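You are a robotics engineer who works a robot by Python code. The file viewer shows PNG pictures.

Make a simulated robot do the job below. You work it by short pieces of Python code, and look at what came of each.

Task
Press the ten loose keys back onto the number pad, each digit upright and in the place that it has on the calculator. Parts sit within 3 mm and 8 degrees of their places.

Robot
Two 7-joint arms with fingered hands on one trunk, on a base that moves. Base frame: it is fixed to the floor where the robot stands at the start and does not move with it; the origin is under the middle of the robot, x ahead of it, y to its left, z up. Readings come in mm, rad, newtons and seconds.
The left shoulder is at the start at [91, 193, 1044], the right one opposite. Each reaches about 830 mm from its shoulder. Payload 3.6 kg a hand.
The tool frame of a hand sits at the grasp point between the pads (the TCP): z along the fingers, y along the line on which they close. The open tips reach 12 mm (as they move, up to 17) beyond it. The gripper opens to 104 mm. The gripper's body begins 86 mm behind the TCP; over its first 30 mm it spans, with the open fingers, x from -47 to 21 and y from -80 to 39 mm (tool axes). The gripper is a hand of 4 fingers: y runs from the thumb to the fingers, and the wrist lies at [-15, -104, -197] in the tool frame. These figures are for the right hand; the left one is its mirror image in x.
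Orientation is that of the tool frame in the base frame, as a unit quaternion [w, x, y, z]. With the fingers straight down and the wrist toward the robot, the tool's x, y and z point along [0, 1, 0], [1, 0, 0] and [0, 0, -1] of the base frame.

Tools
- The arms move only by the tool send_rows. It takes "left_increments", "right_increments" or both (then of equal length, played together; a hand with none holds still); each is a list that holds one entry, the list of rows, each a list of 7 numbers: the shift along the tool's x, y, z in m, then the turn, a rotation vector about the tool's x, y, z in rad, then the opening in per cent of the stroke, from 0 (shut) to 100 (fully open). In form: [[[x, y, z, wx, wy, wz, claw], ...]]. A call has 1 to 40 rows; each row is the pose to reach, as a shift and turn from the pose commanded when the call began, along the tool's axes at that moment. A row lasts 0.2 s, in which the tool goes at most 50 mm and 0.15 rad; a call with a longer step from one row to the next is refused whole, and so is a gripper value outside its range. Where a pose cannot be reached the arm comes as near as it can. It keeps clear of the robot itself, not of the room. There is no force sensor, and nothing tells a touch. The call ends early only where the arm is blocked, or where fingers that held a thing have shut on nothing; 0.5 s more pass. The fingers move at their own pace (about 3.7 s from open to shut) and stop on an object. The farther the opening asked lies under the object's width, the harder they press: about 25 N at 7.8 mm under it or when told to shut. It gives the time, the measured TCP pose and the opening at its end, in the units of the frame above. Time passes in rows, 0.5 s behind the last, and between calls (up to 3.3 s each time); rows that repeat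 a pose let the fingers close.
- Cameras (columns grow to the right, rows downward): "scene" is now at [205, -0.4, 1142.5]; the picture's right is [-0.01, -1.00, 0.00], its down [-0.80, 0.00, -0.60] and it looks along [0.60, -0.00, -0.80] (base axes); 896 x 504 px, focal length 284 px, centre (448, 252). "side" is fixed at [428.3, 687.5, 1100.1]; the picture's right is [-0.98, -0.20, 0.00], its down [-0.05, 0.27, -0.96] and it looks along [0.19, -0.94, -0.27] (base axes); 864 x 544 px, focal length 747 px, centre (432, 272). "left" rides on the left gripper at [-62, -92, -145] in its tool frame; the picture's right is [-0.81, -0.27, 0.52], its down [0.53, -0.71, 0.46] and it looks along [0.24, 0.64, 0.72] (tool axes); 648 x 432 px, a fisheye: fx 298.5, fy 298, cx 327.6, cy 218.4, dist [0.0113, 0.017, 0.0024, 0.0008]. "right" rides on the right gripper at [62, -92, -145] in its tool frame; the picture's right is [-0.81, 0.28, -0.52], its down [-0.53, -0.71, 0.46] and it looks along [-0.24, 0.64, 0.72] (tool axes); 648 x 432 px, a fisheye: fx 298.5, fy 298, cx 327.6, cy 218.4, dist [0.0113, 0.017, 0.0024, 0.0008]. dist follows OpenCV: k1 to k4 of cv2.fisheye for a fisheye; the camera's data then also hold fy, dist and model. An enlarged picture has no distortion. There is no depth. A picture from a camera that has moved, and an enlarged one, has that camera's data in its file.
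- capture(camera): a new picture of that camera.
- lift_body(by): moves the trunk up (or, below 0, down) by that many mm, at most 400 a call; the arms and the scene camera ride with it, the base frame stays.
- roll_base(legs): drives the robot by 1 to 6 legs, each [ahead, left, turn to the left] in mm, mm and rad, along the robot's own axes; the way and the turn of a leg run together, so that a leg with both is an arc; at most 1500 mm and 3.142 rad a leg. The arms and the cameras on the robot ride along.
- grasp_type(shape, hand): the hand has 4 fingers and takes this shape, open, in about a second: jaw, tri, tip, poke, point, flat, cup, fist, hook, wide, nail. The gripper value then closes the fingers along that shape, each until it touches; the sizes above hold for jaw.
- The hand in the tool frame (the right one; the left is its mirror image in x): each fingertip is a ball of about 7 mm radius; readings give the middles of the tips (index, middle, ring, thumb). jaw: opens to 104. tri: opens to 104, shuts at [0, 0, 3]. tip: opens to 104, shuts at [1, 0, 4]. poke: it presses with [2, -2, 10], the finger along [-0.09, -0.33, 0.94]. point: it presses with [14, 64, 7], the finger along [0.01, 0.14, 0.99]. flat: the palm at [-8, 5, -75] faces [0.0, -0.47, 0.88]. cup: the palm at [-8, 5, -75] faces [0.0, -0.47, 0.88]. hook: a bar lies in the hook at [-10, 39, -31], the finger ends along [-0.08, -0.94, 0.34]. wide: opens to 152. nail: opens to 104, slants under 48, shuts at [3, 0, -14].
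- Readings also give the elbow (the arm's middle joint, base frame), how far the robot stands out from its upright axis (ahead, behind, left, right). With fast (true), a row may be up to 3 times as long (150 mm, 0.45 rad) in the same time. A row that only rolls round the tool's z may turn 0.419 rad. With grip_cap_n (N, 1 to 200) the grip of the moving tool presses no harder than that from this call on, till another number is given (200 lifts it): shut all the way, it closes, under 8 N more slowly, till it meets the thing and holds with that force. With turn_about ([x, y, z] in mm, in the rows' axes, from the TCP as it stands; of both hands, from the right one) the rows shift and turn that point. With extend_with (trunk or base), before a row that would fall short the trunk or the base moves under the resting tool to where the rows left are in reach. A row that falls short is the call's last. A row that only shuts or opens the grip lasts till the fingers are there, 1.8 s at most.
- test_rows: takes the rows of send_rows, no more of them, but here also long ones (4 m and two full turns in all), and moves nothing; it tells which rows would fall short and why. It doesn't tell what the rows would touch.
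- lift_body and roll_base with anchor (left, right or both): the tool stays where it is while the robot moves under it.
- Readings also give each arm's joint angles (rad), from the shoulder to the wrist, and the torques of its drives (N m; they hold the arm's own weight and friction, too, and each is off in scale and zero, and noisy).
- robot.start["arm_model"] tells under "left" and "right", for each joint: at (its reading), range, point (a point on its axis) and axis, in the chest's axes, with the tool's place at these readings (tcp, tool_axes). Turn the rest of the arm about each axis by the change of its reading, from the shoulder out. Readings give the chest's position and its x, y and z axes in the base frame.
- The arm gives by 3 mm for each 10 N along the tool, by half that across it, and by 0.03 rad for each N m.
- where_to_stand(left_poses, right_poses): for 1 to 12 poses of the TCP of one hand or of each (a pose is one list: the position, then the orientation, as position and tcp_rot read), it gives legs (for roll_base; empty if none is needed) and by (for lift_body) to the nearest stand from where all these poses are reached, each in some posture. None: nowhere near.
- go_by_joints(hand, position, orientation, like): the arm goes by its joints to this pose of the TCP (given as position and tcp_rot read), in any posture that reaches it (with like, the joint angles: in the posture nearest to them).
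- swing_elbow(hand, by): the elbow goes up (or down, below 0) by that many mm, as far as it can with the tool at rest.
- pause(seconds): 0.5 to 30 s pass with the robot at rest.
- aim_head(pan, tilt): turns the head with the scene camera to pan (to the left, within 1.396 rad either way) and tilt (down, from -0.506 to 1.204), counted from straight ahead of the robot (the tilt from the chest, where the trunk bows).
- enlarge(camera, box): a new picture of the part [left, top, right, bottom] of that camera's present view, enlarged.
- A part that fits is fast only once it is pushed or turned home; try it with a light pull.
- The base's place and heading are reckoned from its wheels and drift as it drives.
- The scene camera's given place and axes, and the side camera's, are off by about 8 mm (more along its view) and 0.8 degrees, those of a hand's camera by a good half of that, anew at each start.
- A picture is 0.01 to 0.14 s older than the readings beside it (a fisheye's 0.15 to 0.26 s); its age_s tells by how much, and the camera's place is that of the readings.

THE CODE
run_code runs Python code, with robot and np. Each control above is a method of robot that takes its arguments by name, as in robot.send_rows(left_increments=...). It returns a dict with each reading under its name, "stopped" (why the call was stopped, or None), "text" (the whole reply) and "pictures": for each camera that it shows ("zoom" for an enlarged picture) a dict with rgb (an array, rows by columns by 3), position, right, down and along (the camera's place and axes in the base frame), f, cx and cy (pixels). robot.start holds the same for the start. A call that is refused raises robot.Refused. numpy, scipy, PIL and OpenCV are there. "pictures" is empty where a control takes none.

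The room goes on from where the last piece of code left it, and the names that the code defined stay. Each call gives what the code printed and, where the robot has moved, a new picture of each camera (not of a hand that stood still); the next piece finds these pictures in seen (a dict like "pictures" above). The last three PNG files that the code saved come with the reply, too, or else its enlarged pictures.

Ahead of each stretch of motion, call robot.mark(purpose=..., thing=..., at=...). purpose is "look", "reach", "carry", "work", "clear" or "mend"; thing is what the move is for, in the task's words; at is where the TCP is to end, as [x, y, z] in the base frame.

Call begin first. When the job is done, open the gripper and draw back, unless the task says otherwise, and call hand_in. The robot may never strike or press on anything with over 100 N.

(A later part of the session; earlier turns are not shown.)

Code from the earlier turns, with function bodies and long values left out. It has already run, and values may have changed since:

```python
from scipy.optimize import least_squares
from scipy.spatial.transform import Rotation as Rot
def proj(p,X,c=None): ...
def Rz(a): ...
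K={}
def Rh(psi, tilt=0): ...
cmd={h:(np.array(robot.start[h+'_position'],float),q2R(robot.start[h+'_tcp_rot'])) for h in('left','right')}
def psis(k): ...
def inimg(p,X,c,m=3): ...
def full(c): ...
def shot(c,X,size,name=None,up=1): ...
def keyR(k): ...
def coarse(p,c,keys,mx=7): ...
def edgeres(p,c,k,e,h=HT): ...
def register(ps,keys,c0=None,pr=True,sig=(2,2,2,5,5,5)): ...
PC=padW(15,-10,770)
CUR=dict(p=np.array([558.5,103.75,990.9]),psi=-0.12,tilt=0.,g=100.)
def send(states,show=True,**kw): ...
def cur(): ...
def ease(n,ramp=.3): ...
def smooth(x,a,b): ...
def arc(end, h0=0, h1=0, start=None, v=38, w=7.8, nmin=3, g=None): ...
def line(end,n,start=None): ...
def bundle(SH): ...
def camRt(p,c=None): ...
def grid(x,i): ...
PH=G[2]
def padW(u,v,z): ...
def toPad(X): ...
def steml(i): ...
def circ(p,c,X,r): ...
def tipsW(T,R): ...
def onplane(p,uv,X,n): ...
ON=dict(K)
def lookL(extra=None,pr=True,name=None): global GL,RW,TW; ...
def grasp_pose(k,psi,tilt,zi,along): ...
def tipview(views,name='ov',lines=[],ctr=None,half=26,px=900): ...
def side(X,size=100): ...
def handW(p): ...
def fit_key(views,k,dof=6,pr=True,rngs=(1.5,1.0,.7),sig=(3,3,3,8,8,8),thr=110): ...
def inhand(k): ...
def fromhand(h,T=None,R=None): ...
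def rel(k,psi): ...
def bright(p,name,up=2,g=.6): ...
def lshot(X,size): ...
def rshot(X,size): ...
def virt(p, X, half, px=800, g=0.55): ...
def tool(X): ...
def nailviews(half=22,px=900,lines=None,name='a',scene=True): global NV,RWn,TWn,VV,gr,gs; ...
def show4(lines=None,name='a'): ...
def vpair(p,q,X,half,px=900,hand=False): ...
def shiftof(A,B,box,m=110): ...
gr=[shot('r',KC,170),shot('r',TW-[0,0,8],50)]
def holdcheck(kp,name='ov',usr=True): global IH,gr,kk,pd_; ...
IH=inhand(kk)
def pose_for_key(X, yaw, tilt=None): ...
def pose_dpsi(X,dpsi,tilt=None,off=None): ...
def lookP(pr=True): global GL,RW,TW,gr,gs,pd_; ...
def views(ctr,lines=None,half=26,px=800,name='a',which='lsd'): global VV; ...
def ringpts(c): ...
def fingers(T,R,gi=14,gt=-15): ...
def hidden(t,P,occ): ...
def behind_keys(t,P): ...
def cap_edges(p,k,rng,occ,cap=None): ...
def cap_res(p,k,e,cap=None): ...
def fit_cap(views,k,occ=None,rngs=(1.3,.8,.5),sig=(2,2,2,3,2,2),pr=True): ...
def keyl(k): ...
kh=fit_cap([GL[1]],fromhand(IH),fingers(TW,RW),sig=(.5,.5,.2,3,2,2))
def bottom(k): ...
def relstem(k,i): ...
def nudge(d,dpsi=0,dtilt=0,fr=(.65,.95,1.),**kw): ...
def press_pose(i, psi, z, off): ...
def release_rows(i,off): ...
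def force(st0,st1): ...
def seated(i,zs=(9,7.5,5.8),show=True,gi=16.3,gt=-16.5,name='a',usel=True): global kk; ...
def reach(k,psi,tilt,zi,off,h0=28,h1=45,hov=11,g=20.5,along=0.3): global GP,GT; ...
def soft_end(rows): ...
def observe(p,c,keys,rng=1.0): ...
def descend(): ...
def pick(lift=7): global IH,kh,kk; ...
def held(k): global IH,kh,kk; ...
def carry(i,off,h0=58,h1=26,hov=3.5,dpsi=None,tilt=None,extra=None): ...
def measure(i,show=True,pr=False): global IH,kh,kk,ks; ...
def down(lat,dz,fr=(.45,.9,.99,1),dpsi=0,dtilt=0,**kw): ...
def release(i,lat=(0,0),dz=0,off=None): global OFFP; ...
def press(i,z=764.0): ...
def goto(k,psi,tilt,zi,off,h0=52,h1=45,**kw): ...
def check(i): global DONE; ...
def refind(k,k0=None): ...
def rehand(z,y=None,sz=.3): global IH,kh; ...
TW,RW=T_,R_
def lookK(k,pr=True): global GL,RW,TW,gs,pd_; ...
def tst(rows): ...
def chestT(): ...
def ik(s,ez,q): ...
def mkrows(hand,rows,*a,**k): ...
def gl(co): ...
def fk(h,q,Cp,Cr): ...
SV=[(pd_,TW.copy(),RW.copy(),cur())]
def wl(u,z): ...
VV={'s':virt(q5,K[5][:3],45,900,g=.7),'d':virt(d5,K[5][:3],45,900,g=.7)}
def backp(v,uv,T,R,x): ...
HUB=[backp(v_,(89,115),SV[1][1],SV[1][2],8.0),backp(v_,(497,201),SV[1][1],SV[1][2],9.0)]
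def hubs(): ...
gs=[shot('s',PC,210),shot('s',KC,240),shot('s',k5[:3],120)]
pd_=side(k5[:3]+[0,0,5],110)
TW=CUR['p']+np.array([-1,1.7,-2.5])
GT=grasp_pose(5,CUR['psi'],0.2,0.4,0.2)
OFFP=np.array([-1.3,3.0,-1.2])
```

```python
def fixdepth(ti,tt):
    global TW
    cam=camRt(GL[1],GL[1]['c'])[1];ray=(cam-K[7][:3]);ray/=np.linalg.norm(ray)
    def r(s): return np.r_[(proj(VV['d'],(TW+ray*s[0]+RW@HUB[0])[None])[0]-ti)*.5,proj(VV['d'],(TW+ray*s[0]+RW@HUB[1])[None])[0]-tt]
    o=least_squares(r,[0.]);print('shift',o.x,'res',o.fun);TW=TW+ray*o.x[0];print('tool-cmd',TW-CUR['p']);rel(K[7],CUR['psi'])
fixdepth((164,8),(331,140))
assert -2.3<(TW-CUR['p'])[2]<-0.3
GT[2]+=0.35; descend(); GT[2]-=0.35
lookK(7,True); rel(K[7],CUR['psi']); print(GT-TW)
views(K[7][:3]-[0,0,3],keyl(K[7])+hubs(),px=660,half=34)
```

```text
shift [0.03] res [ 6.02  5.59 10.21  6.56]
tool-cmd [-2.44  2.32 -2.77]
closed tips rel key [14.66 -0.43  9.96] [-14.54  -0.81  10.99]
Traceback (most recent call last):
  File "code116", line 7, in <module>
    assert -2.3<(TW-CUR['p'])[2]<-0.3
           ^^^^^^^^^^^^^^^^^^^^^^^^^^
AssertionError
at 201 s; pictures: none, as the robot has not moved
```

```python
T4=np.array([604.42,0.66,757.18])+[-1.87,3.08,-1.34];R4=Rot.from_rotvec(np.radians([.03,.41,-.08])).as_matrix()@Rh(-56.54,.2)
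vs4=virt(gs[2],K[4][:3]-[0,0,3],34,660);vd4=virt(pd_,K[4][:3]-[0,0,3],34,660)
vs8=virt(SV[2][0],K[8][:3]-[0,0,3],34,660);vd8=virt(SV[1][0],K[8][:3]-[0,0,3],34,660);T8,R8=SV[1][1:3]
def tri(obs,x0):
    o=least_squares(lambda h:np.r_[np.concatenate([proj(v,(T+R@h)[None])[0]-uv for v,T,R,uv in obs]),(h[0]-x0)*2],[x0,0,-15.]);print(o.x,o.fun);return o.x
HB=dict(di=tri([(vd4,T4,R4,(188,83)),(vd8,T8,R8,(89,115))],7),dt=tri([(vd4,T4,R4,(327,225)),(vd8,T8,R8,(497,201))],9),
        si=tri([(vs4,T4,R4,(620,223))],-9.5),st=tri([(vs4,T4,R4,(85,321)),(vs8,T8,R8,(328,385))],-9))
def fromhubs(**o):
    R=Rot.from_rotvec(np.radians([.03,.3,-.08])).as_matrix()@cmd['left'][1]
    s=least_squares(lambda T:np.concatenate([proj(VV[n[0]],(T+R@HB[n])[None])[0]-uv for n,uv in o.items()]),TW)
    print('from hubs: tool-cmd',s.x-CUR['p'],'res',s.fun,'hand camera said',TW-CUR['p']);return s.x,R
T_,R_=fromhubs(di=(180,15),dt=(336,143),si=(608,113),st=(118,296))
```

```text
[  5.89  26.77 -10.58] [-0.3  -2.52  0.47  2.52 -2.22]
[  8.44 -24.85 -17.6 ] [-0.11 -1.36  0.25  1.39 -1.12]
[-9.5  27.51 -9.79] [ 0. -0.  0.]
[ -8.17 -28.11 -16.13] [ 0.5  -2.55  1.65  2.27  1.65]
from hubs: tool-cmd [-1.73  3.5  -1.44] res [ 0.58  1.89 -1.55 -3.26 -1.7   4.8   1.22 -2.92] hand camera said [-2.44  2.32 -2.77]
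at 201 s; pictures: none, as the robot has not moved
```

```python
TW=CUR['p']+np.array([-1.9,3.1,-1.5]);RW=R_
GT[2]+=0.2; descend(); GT[2]-=0.2
lookK(7,True); rel(K[7],CUR['psi']); print(GT-TW)
Te=CUR['p']+np.array([-1.9,3.1,-1.5])
views(K[7][:3]-[0,0,3],keyl(K[7])+[(Te+R_@h)[None] for h in HB.values()],px=660,half=34)
```

```text
t 201.7 stopped None pos [633.0, -49.4, 757.3] gap 22.4 tips [-0.3, 17.5, 3.6] [0.9, -18.5, 2.9] chest [179.3, -71.3, 1056.5]
  rows 5 cmd [634.53 -49.2  757.77 -53.6    0.2   20.5 ] err [-1.53 -0.2  -0.47] [-0.01  0.17 -0.04]
l reg [-2.94  2.22  0.46 -9.87  1.34  7.78] bias 0.04 rms 0.76 [([], [7]), ([], [7]), (['x', '-', '+', '='], [9])]
tool minus cmd [-2.58  2.44 -2.28] rot [0.1  0.3  0.02]
s reg [-2.53 -0.82 -4.48 10.49  6.87 -3.14] bias 0.26 rms 0.35 [(['CE', 'div', 'x', '-', '+', '=', '00', '.'], [1, 0, 6, 3, 2, 9, 8, 5, 4]), ([], []), ([], [])]
closed tips rel key [15.01 -0.74 -0.2 ] [-14.19  -1.15   0.94]
[0.68 0.66 0.58]
at 202 s; pictures: scene, left, side, a.png
```

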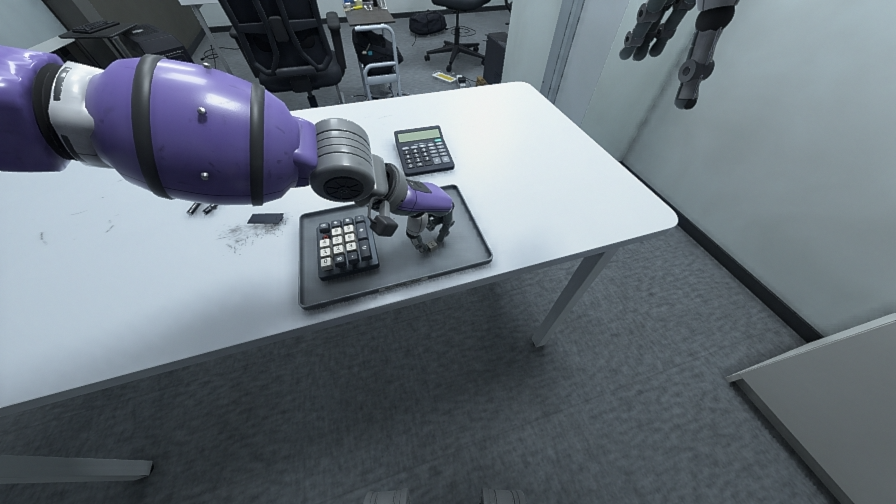

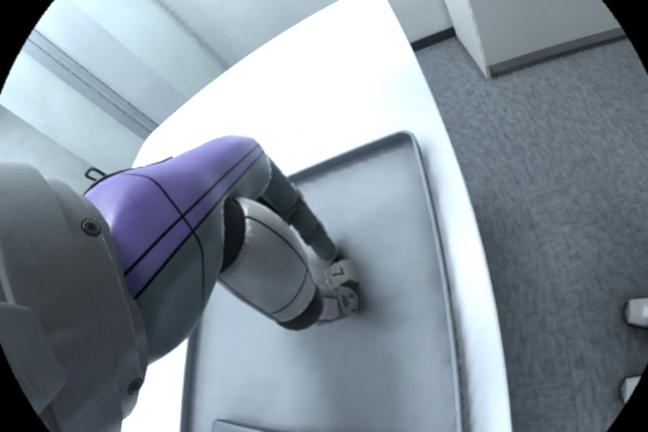

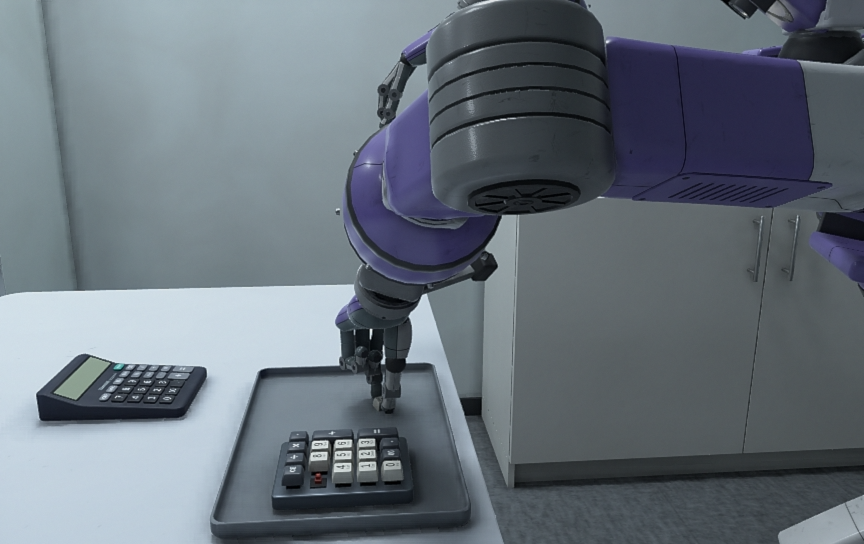

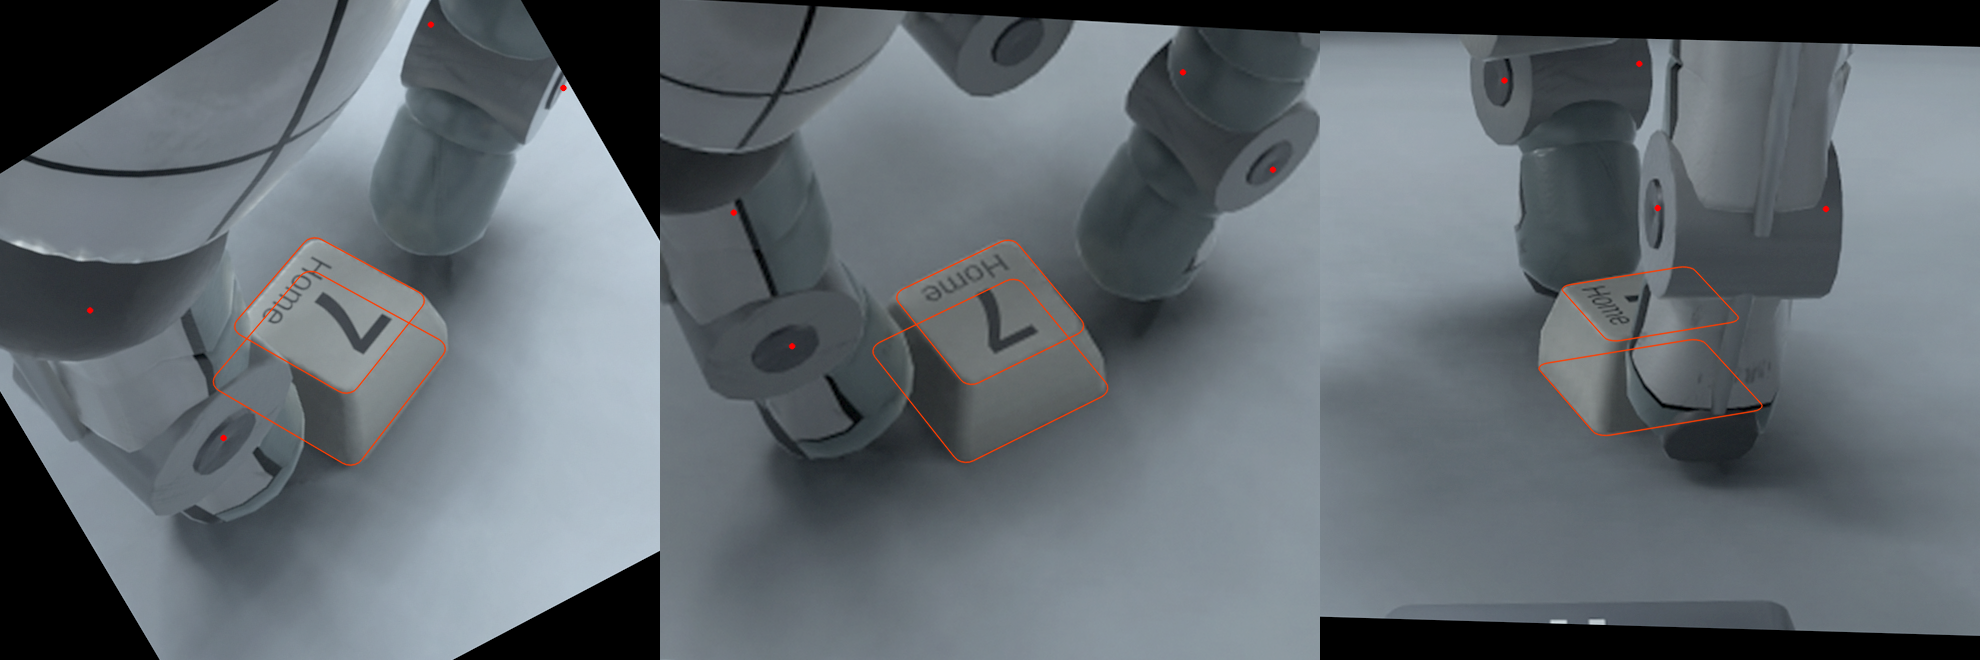

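```python
T_,R_=fromhubs(di=(178,81),dt=(334,213),si=(605,168),st=(124,348))
TW=(T_*.6+TW*.4);RW=R_;rel(K[7],CUR['psi']);print(GT-TW)
assert np.abs(GT-TW).max()<1
GT[2]=min(GT[2],TW[2]+.19)
pick()
```

```text
from hubs: tool-cmd [-1.7   3.9  -1.59] res [ 2.5   3.05 -0.29 -1.01  0.1   0.47  0.17 -3.16] hand camera said [-2.58  2.44 -2.28]
closed tips rel key [14.62  0.17  0.23] [-14.57  -0.19   1.34]
[ 0.15 -0.22  0.17]
t 204.1 stopped None pos [632.8, -50.4, 764.9] gap 15.8 tips [-0.7, 15.4, 4.1] [0.7, -13.0, 3.2] chest [179.3, -71.3, 1056.5]
  rows 7 cmd [634.68 -49.42 764.93 -53.6    0.2    0.  ] err [-1.88 -0.98 -0.03] [-0.01  0.17 -0.04]
tool minus cmd [ 1.11 -0.27 -2.47] rot [-0.13  0.19 -0.05]
planned in hand [ 0.02 -0.28  4.4 ]
score 50 key [ 634.87  -47.84  758.96 -143.94    1.26    1.15] in hand [ 0.36 -2.03  3.5 ]
closed tips rel key [16.62 -0.18 -0.46] [-12.57  -0.55   0.55]
at 204 s; pictures: scene, left, side, a.png
```

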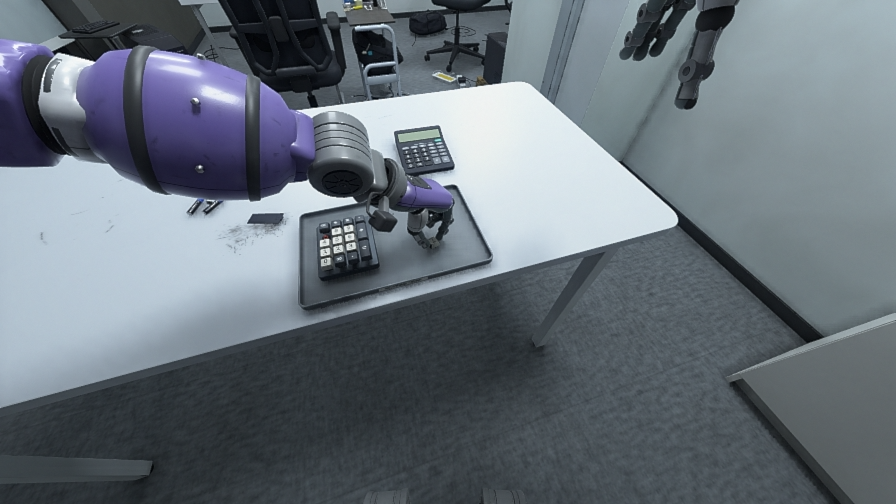

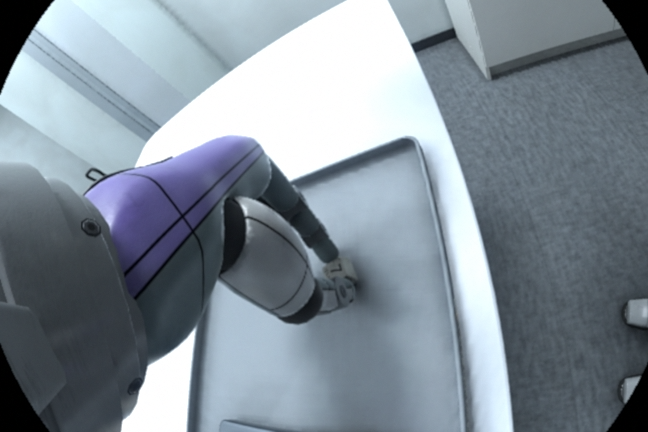

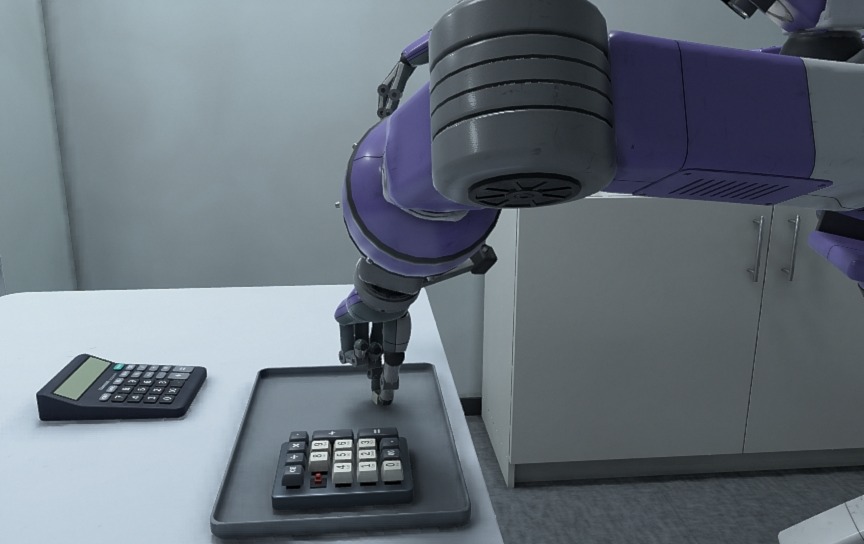

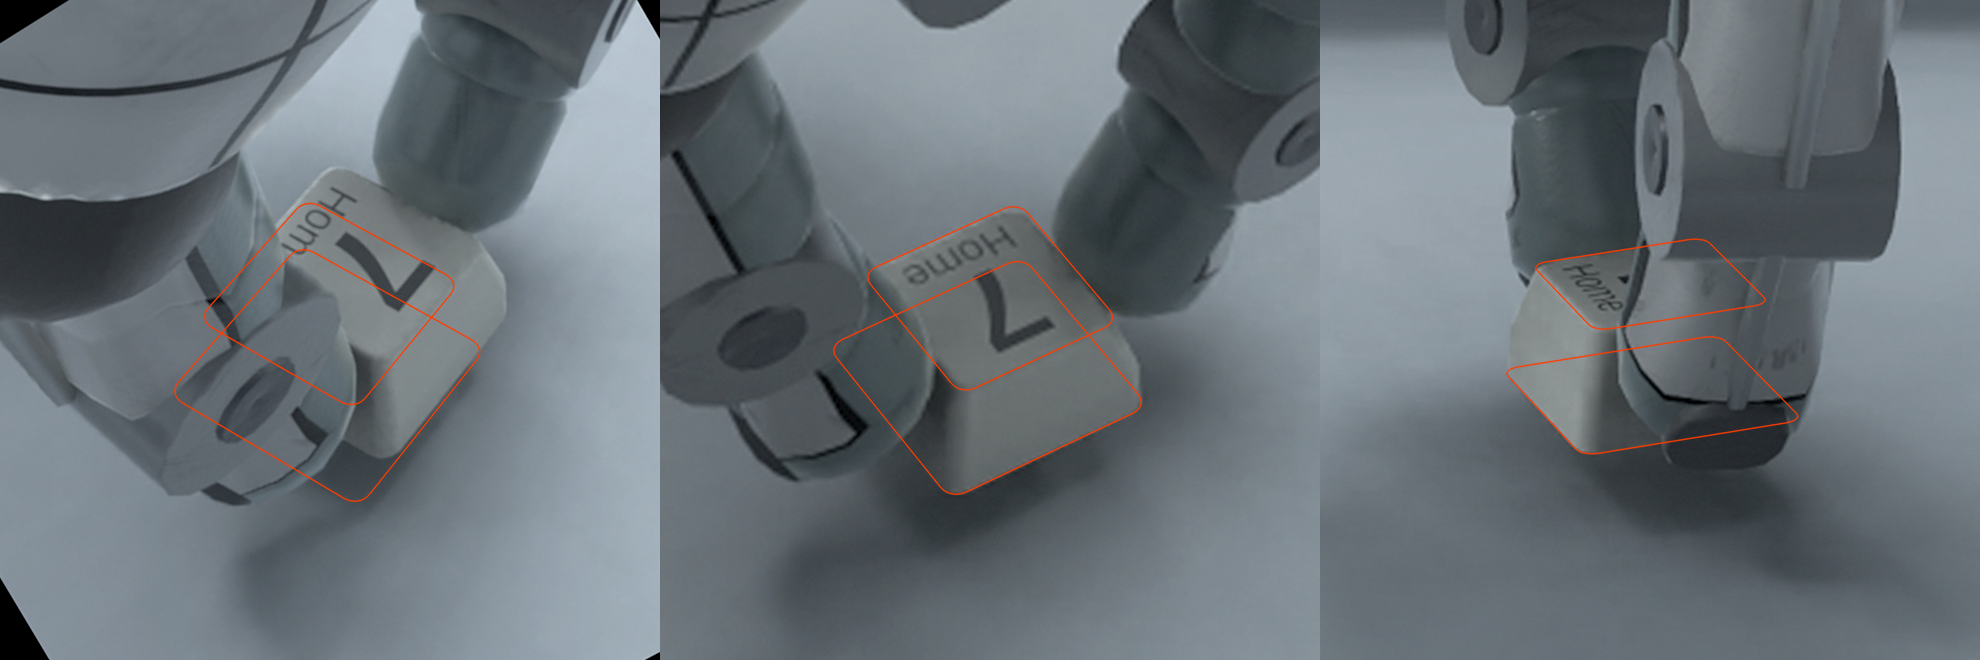

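```python
IH=(np.array([0.6,2.7,4.1]),IH[1]);rehand(4.1)
views(kh[:3]-[0,0,4],keyl(kh),px=660,half=26,which='l',name='h')
assert 1.5<IH[0][1]<3.8
kc=fromhand(IH); dp=(PH+.2-kc[3])%360; print(dp)
carry(7,np.array([0.1,2.6,-1.2]),h0=48,h1=40,hov=5.8,dpsi=dp,tilt=5.5)
```

```text
in hand [1.02 2.54 3.61] [ 638.11  -51.14  758.84 -143.62   -0.82    3.84] 25
160.8063331201221
27 rows, lowest over the pad 802.1031094503502 every row is in reach
t 209.6 stopped None pos [638.8, 137.4, 787.2] gap 15.8 tips [-0.7, 15.4, 4.1] [0.7, -13.0, 3.2] chest [180.2, -70.2, 1056.8]
  rows 27 cmd [639.93 138.01 786.22 107.2    5.5    0.  ] err [-1.13 -0.61  0.98] [ 0.34  0.41 -0.29]
Traceback (most recent call last):
  File "code54", line 16, in measure
    lookP(pr);occ=fingers(TW,RW);kp=fromhand(IH)
    ~~~~~^^^^
  File "code40", line 19, in lookP
    GL=[shot('l',padW(5,-15,771),170),shot('l',T+R@np.array([0,0,8]),66),shot('l',padW(42,-10,771),95),shot('l',padW(-30,-22,771),85),shot('l',KC,150)]
                                                                                                                                      ~~~~^^^^^^^^^^^^
  File "code13", line 20, in shot
    z=enl(CN[c],box,name or 'tmp',save=name is not None,up=up);z['cam']=c;z['t']=ST['t']
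  File "code2", line 3, in enl
    r=robot.enlarge(camera=cam,box=[int(round(b)) for b in box])
Refused: 438 is not a number from 0 to 432
at 210 s; pictures: scene, left, side, h.png
```

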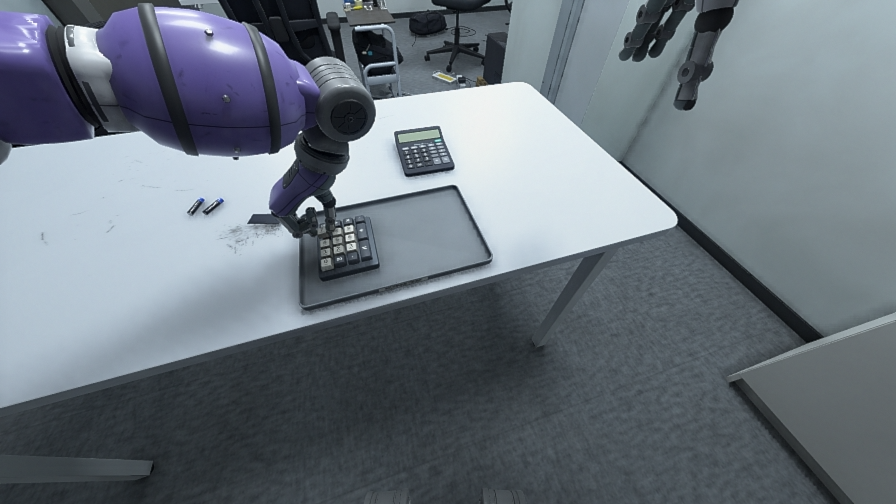

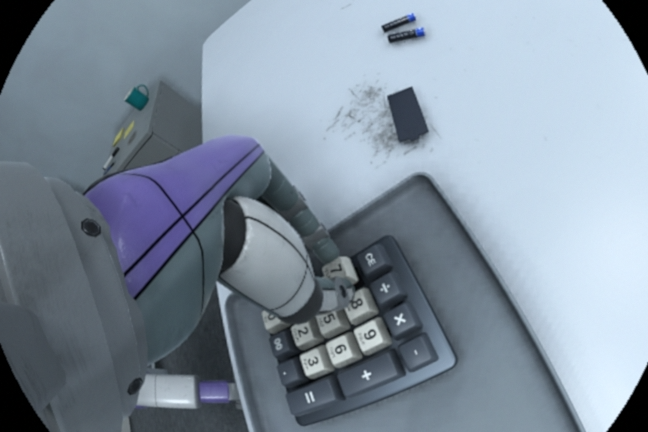

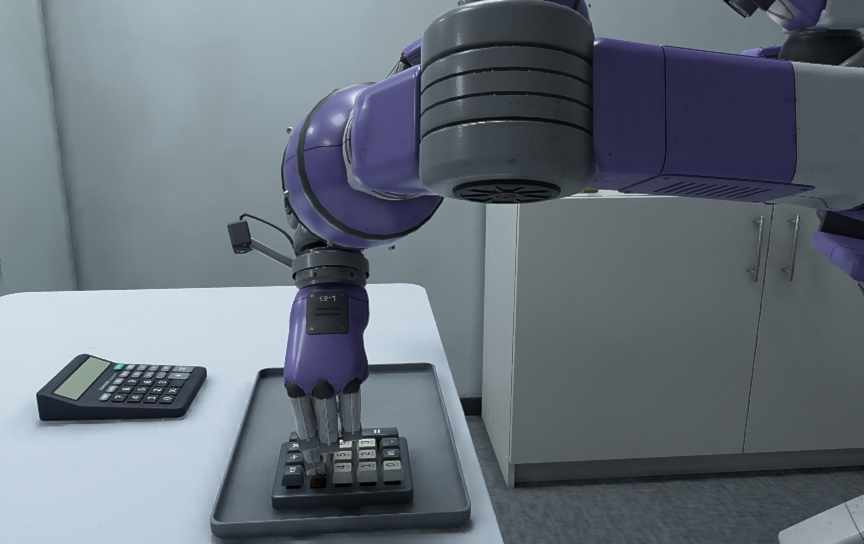

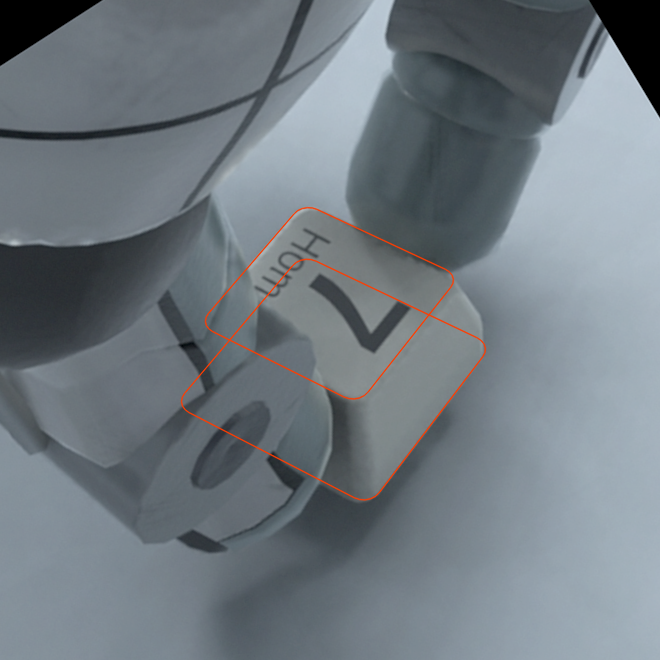

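```python
def lookP(pr=True):
    global TW,RW,GL,gs,gr,pd_
    T=CUR['p'];R=cmd['left'][1]
    GL=[shot('l',padW(5,-15,771),170),shot('l',T+R@np.array([0,0,8]),66),shot('l',padW(42,-10,771),95),shot('l',padW(-30,-22,771),85)]
    register(GL,ON,pr=pr);TW,RW=handW(GL[0])
    gs=[shot('s',PC,210),shot('s',PC,150),shot('s',TW-[0,0,6],120)];register(gs,ON,pr=pr)
    pd_=side(TW-[0,0,6])
measure(7)
```

```text
cap [639.08 142.3  781.48  15.95  -7.13  -0.71] n [14, 68] res 0.21
cap [638.78 142.6  781.63  16.8   -6.4   -0.39] n [31, 13, 68] res 0.27
tool-cmd [-0.05  2.68 -0.79] in hand [0.81 2.48 3.61]
  hand bottom rel stem [-0.31  0.26  6.3 ] yaw -0.1 tilt (about u, v) [-5.82 -1.43]
  fixed bottom rel stem [-0.24 -0.31  6.17] yaw -1.0 tilt (about u, v) [-7.03  1.4 ]
  all bottom rel stem [-0.46  0.2   6.31] yaw -0.2 tilt (about u, v) [-6.23  1.49]
  lowest z: index 772.8 thumb 775.4
at 210 s; pictures: a.png
```

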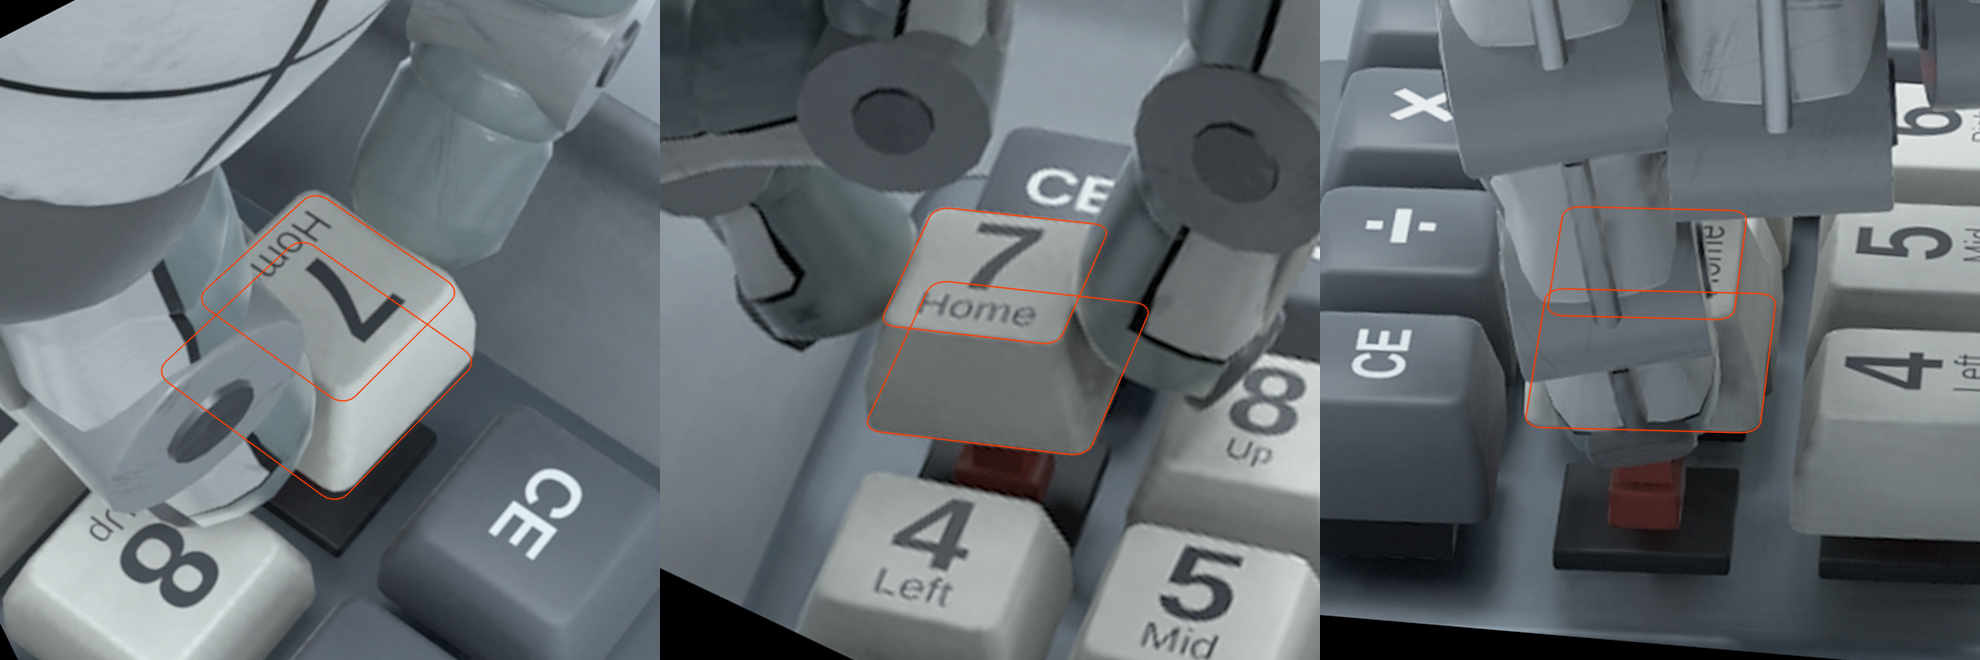

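```python
down([0.25,-0.25],3.9); measure(7)
```

```text
t 210.5 stopped None pos [638.5, 137.3, 782.6] gap 15.8 tips [-0.7, 15.4, 4.1] [0.7, -13.0, 3.2] chest [180.1, -70.3, 1056.8]
  rows 4 cmd [640.24 137.84 782.32 107.2    5.5    0.  ] err [-1.74 -0.54  0.28] [ 0.34  0.41 -0.29]
cap [639.2  142.39 777.05  16.2   -7.05  -0.66] n [11, 58] res 0.26
cap [639.02 142.32 777.24  16.91  -6.73  -0.67] n [30, 11, 62] res 0.34
tool-cmd [-0.25  2.71 -1.55] in hand [0.83 2.44 3.6 ]
  hand bottom rel stem [-0.19  0.05  1.65] yaw -0.1 tilt (about u, v) [-5.94 -1.79]
  fixed bottom rel stem [-0.1  -0.25  1.75] yaw -0.8 tilt (about u, v) [-6.94  1.43]
  all bottom rel stem [-0.28 -0.2   1.93] yaw -0.1 tilt (about u, v) [-6.63  1.32]
  lowest z: index 768.1 thumb 770.7
at 211 s; pictures: scene, left, side, a.png
```

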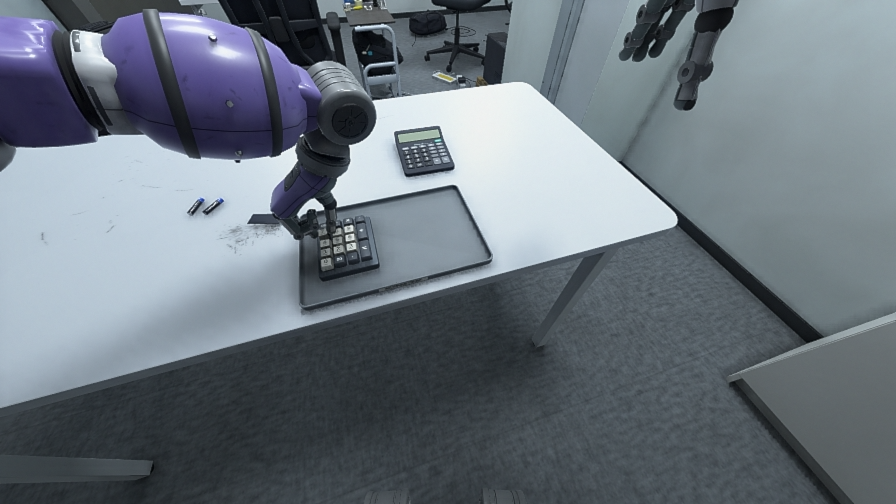

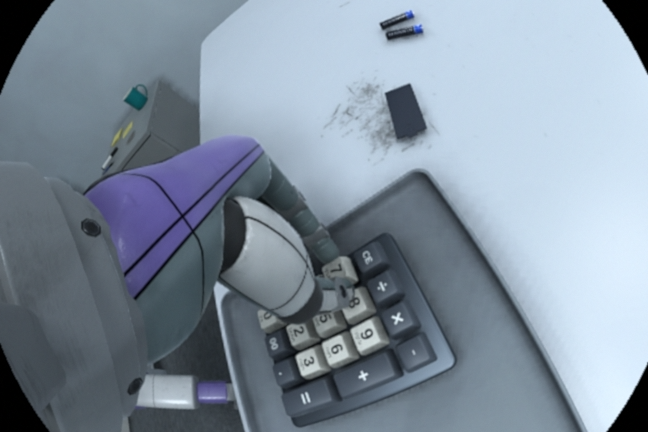

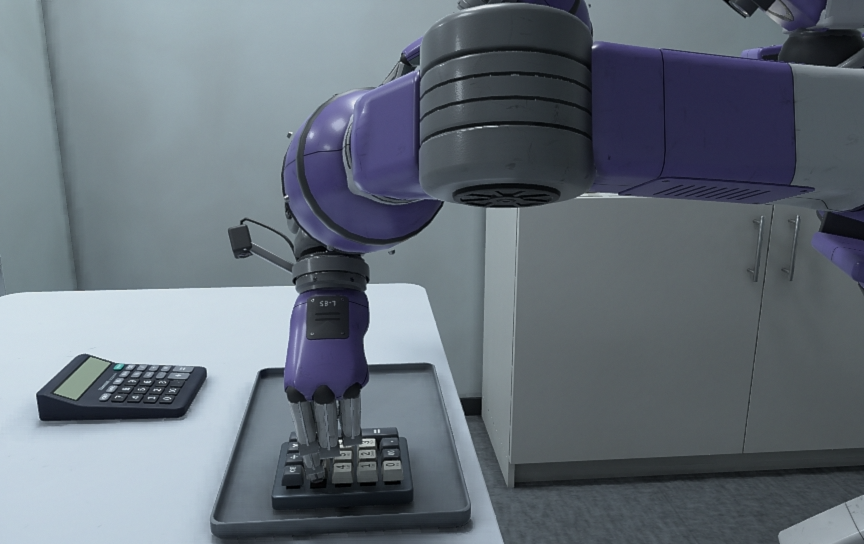

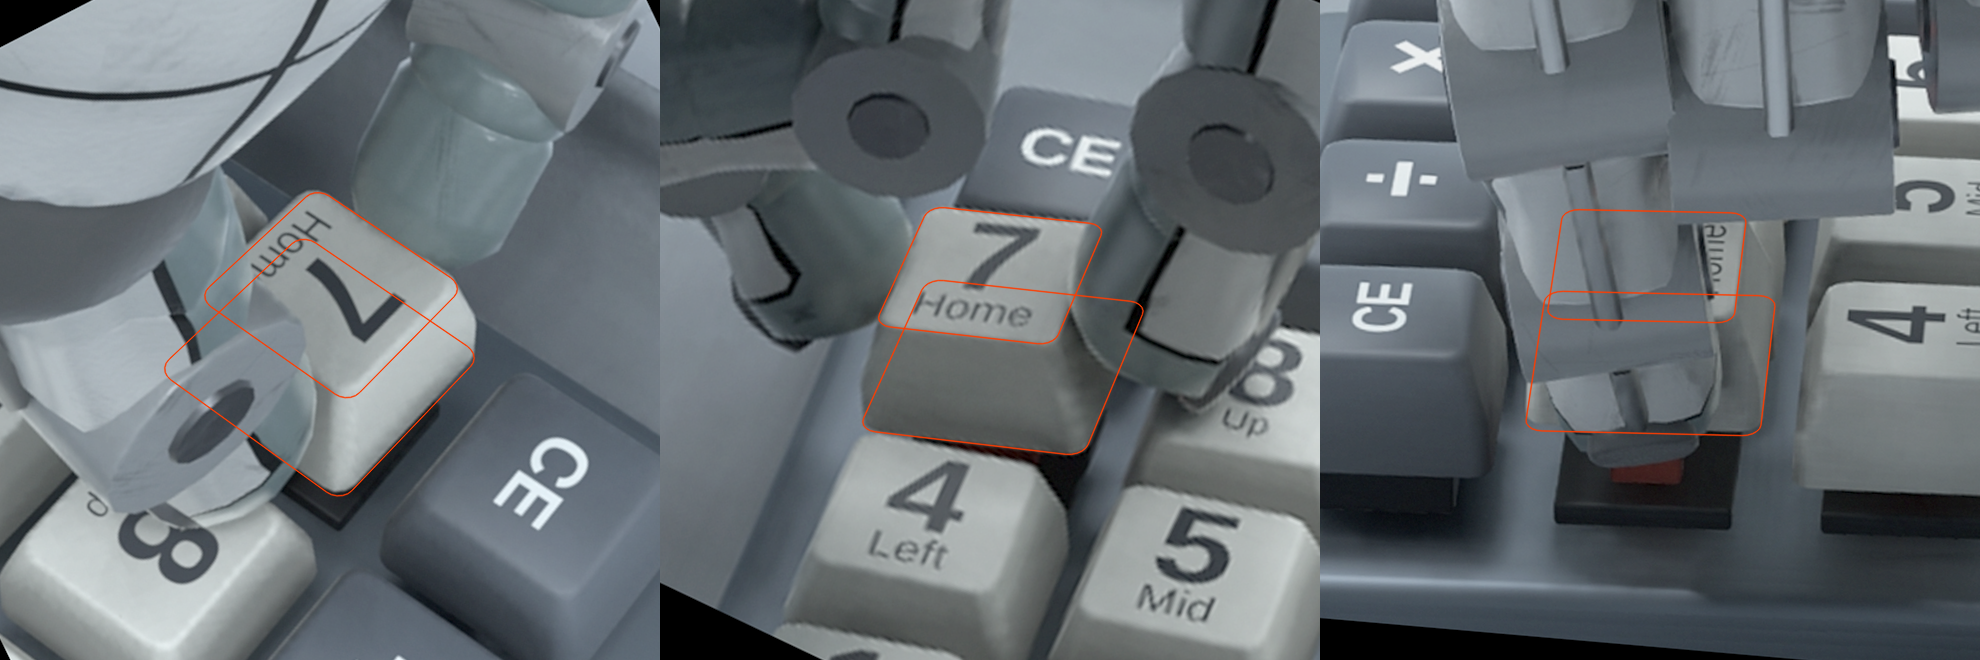

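```python
GO=20.5
release(7,(0,0),0,off=np.array([-0.2,3.1,-1.3])+Rz(CUR['psi'])@np.array([1.4,0,0]))
```

```text
t 213.0 stopped None pos [643.4, 120.0, 793.1] gap 22.6 tips [-0.4, 17.6, 4.1] [-0.5, -17.8, 3.5] chest [180.2, -70.2, 1056.8]
  rows 8 cmd [644.9  121.73 792.63 107.2    8.    20.5 ] err [-1.5  -1.73  0.47] [ 0.22  0.07 -0.26]
key 7 score 100 bottom rel stem [ 0.24 -0.2  -2.55] top z 772.83 yaw -0.7 tilt [0.03 0.4 ] tool-cmd [ 0.58  2.06 -1.45]
at 213 s; pictures: scene, left, side, a.png
```

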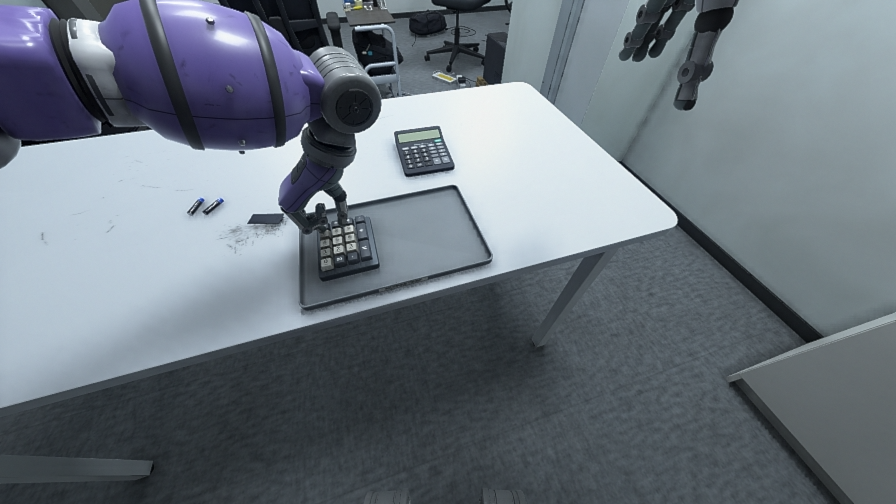

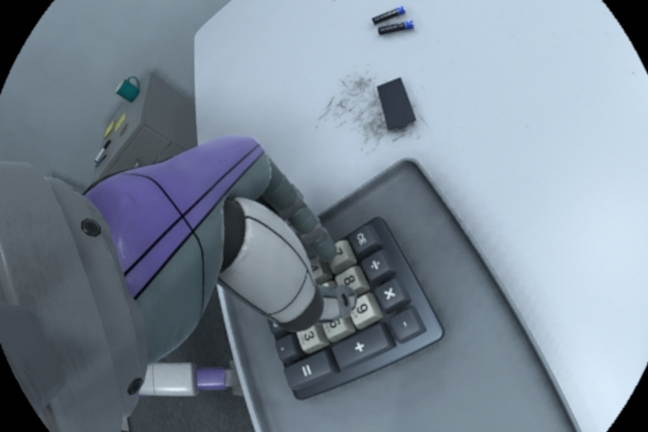

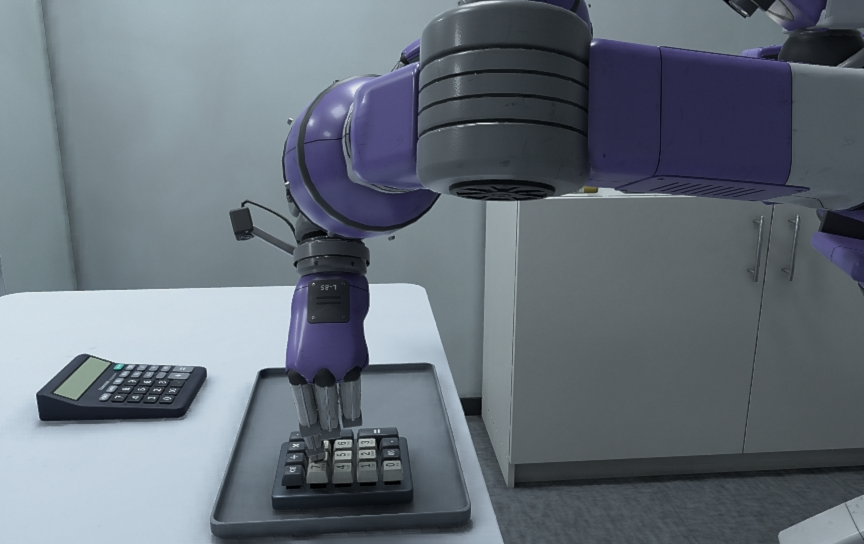

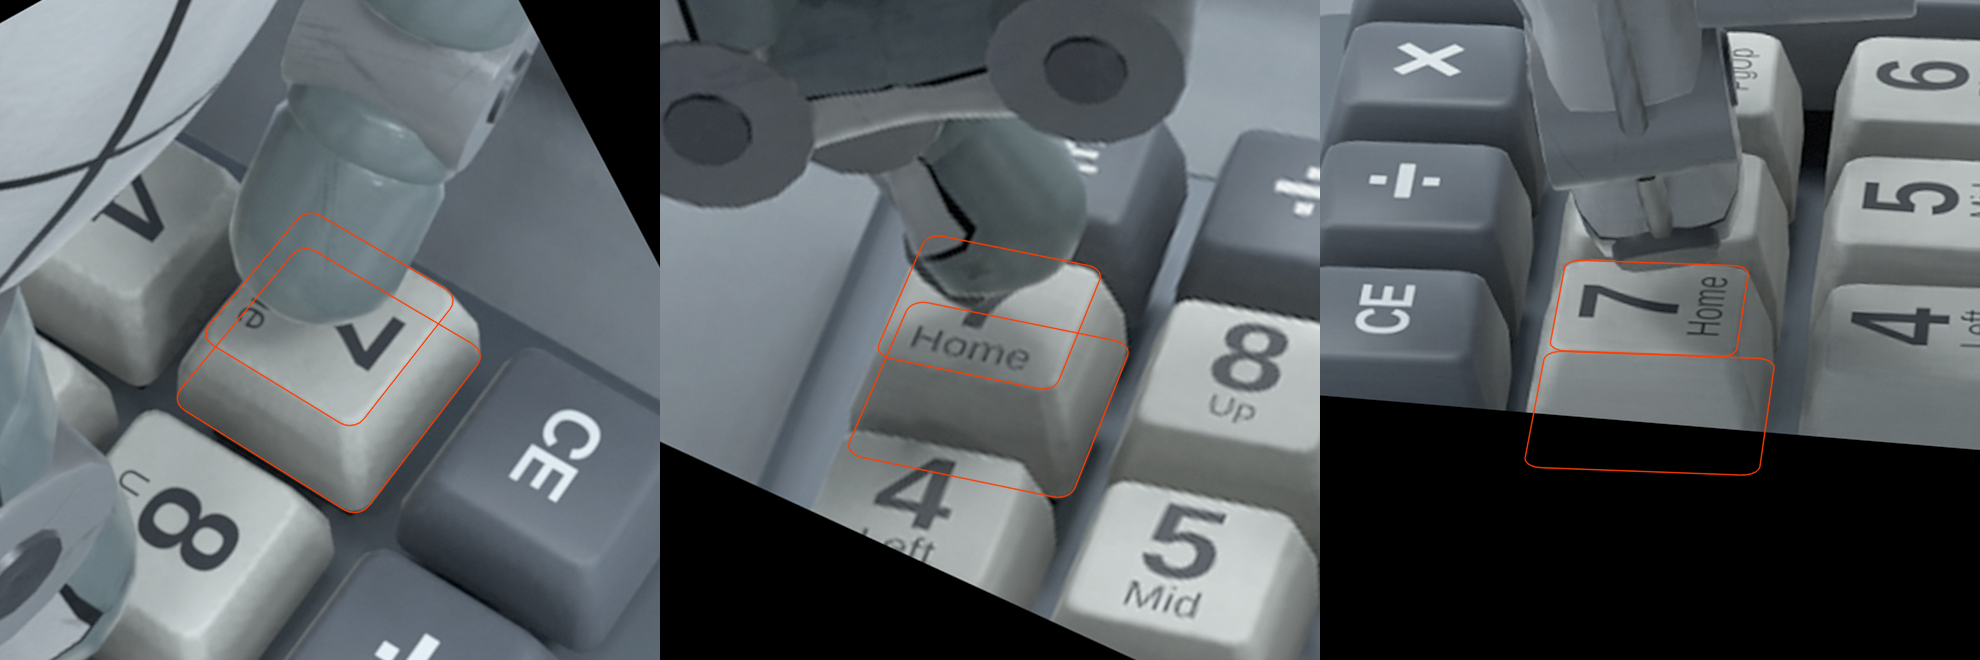

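```python
OFFP=OFFP+np.array([0.4,-0.5,0])
if press(7):
    end=np.array([545,255,900,55,0,100.])
    rows=arc(end,60,0)
    for s in rows: s[5]=GO+(100-GO)*float(np.clip((s[2]-805)/50,0,1))
    t=tst(rows);print(len(rows),t,[np.round(s[[2,5]]) for s in rows]);assert 'every' in t
    robot.mark(purpose='clear',thing='number pad',at=[545.,255.,900.])
    send(rows)
    gs=[shot('s',PC,210),shot('s',PC,150)];register(gs,ON)
    for i in range(10): check(i)
    pd_=side(PC,190)
    VV={'s':virt(gs[0],PC,72,950,g=.7),'d':virt(pd_,PC,72,950,g=.7)};show4(None,'a')
```

```text
t 214.1 stopped None pos [643.4, 122.5, 784.7] gap 23.2 tips [0.3, 16.0, 2.4] [-0.5, -17.8, 3.5] chest [180.5, -72.3, 1057.5]
  rows 5 cmd [644.5  122.23 779.13 107.2    8.    20.5 ] err [-1.1   0.27  5.57] [ 0.58 -0.   -0.36]
force [-2.16  2.17 11.81]
key 7 score 70 bottom rel stem [ 0.08 -0.03 -5.77] top z 769.61 yaw -0.9 tilt [0.05 1.2 ] tool-cmd [0.23 2.82 3.77]
thumb lowest 773.7
11 every row is in reach [array([787.,  20.]), array([807.,  24.]), array([830.,  60.]), array([847.,  88.]), array([861., 100.]), array([873., 100.]), array([883., 100.]), array([891., 100.]), array([897., 100.]), array([900., 100.]), array([900., 100.])]
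t 216.6 stopped None pos [545.7, 254.5, 901.4] gap 93.6 tips [-0.8, 57.5, 1.8] [-0.1, -60.7, 1.7] chest [180.6, -71.0, 1055.9]
  rows 11 cmd [545. 255. 900.  55.   0. 100.] err [ 0.7 -0.5  1.4] [ 0.4   0.12 -0.38]
s reg [-2.64 -1.25 -4.92  9.61  7.4  -3.2 ] bias 0.29 rms 0.50 [(['CE', 'div', 'x', '-', '+', '=', '00', '.'], [1, 0, 6, 3, 2, 9, 8, 5, 4, 7]), (['CE', 'div', 'x', '-', '+', '='], [1, 6, 3, 2, 9, 8, 5, 4, 7])]
cap [578.86 123.02 771.6   16.52  -0.15   0.06] n [88, 92] res 0.29
key 0 rests at [-0.02 -0.02 -3.78] top z 771.60 yaw -0.5
cap [599.07 129.16 771.59  17.34   0.03  -0.11] n [88, 72] res 0.31
key 1 rests at [ 0.06 -0.03 -3.79] top z 771.59 yaw 0.4
cap [605.19 108.87 771.51  18.28  -0.02  -0.09] n [66, 78] res 0.42
key 2 rests at [-0.02 -0.15 -3.87] top z 771.51 yaw 1.3
cap [611.41  88.7  771.5   16.49  -0.3    0.03] n [66, 77] res 0.36
key 3 rests at [ 0.01 -0.21 -3.88] top z 771.50 yaw -0.5
cap [619.23 135.34 771.6   16.53   0.22  -0.29] n [87, 69] res 0.34
key 4 rests at [ 0.11  0.02 -3.78] top z 771.60 yaw -0.5
cap [625.36 115.17 771.6   15.98   0.07  -0.32] n [66, 78] res 0.38
key 5 rests at [ 0.08 -0.01 -3.78] top z 771.60 yaw -1.0
cap [631.56  94.94 771.54  16.33  -0.16  -0.15] n [66, 79] res 0.40
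key 6 rests at [ 0.06 -0.12 -3.83] top z 771.54 yaw -0.7
cap [639.45 141.42 771.57  16.56   0.12  -0.2 ] n [88, 69] res 0.27
key 7 rests at [ 0.13 -0.09 -3.81] top z 771.57 yaw -0.4
cap [645.57 121.27 771.55  17.22   0.12  -0.35] n [67, 78] res 0.32
key 8 rests at [ 0.12 -0.07 -3.82] top z 771.55 yaw 0.2
cap [651.75 101.09 771.56  17.07  -0.05  -0.1 ] n [67, 78] res 0.32
key 9 rests at [ 0.08 -0.12 -3.82] top z 771.56 yaw 0.1
at 223 s; pictures: scene, left, side, p.png, a.png
```

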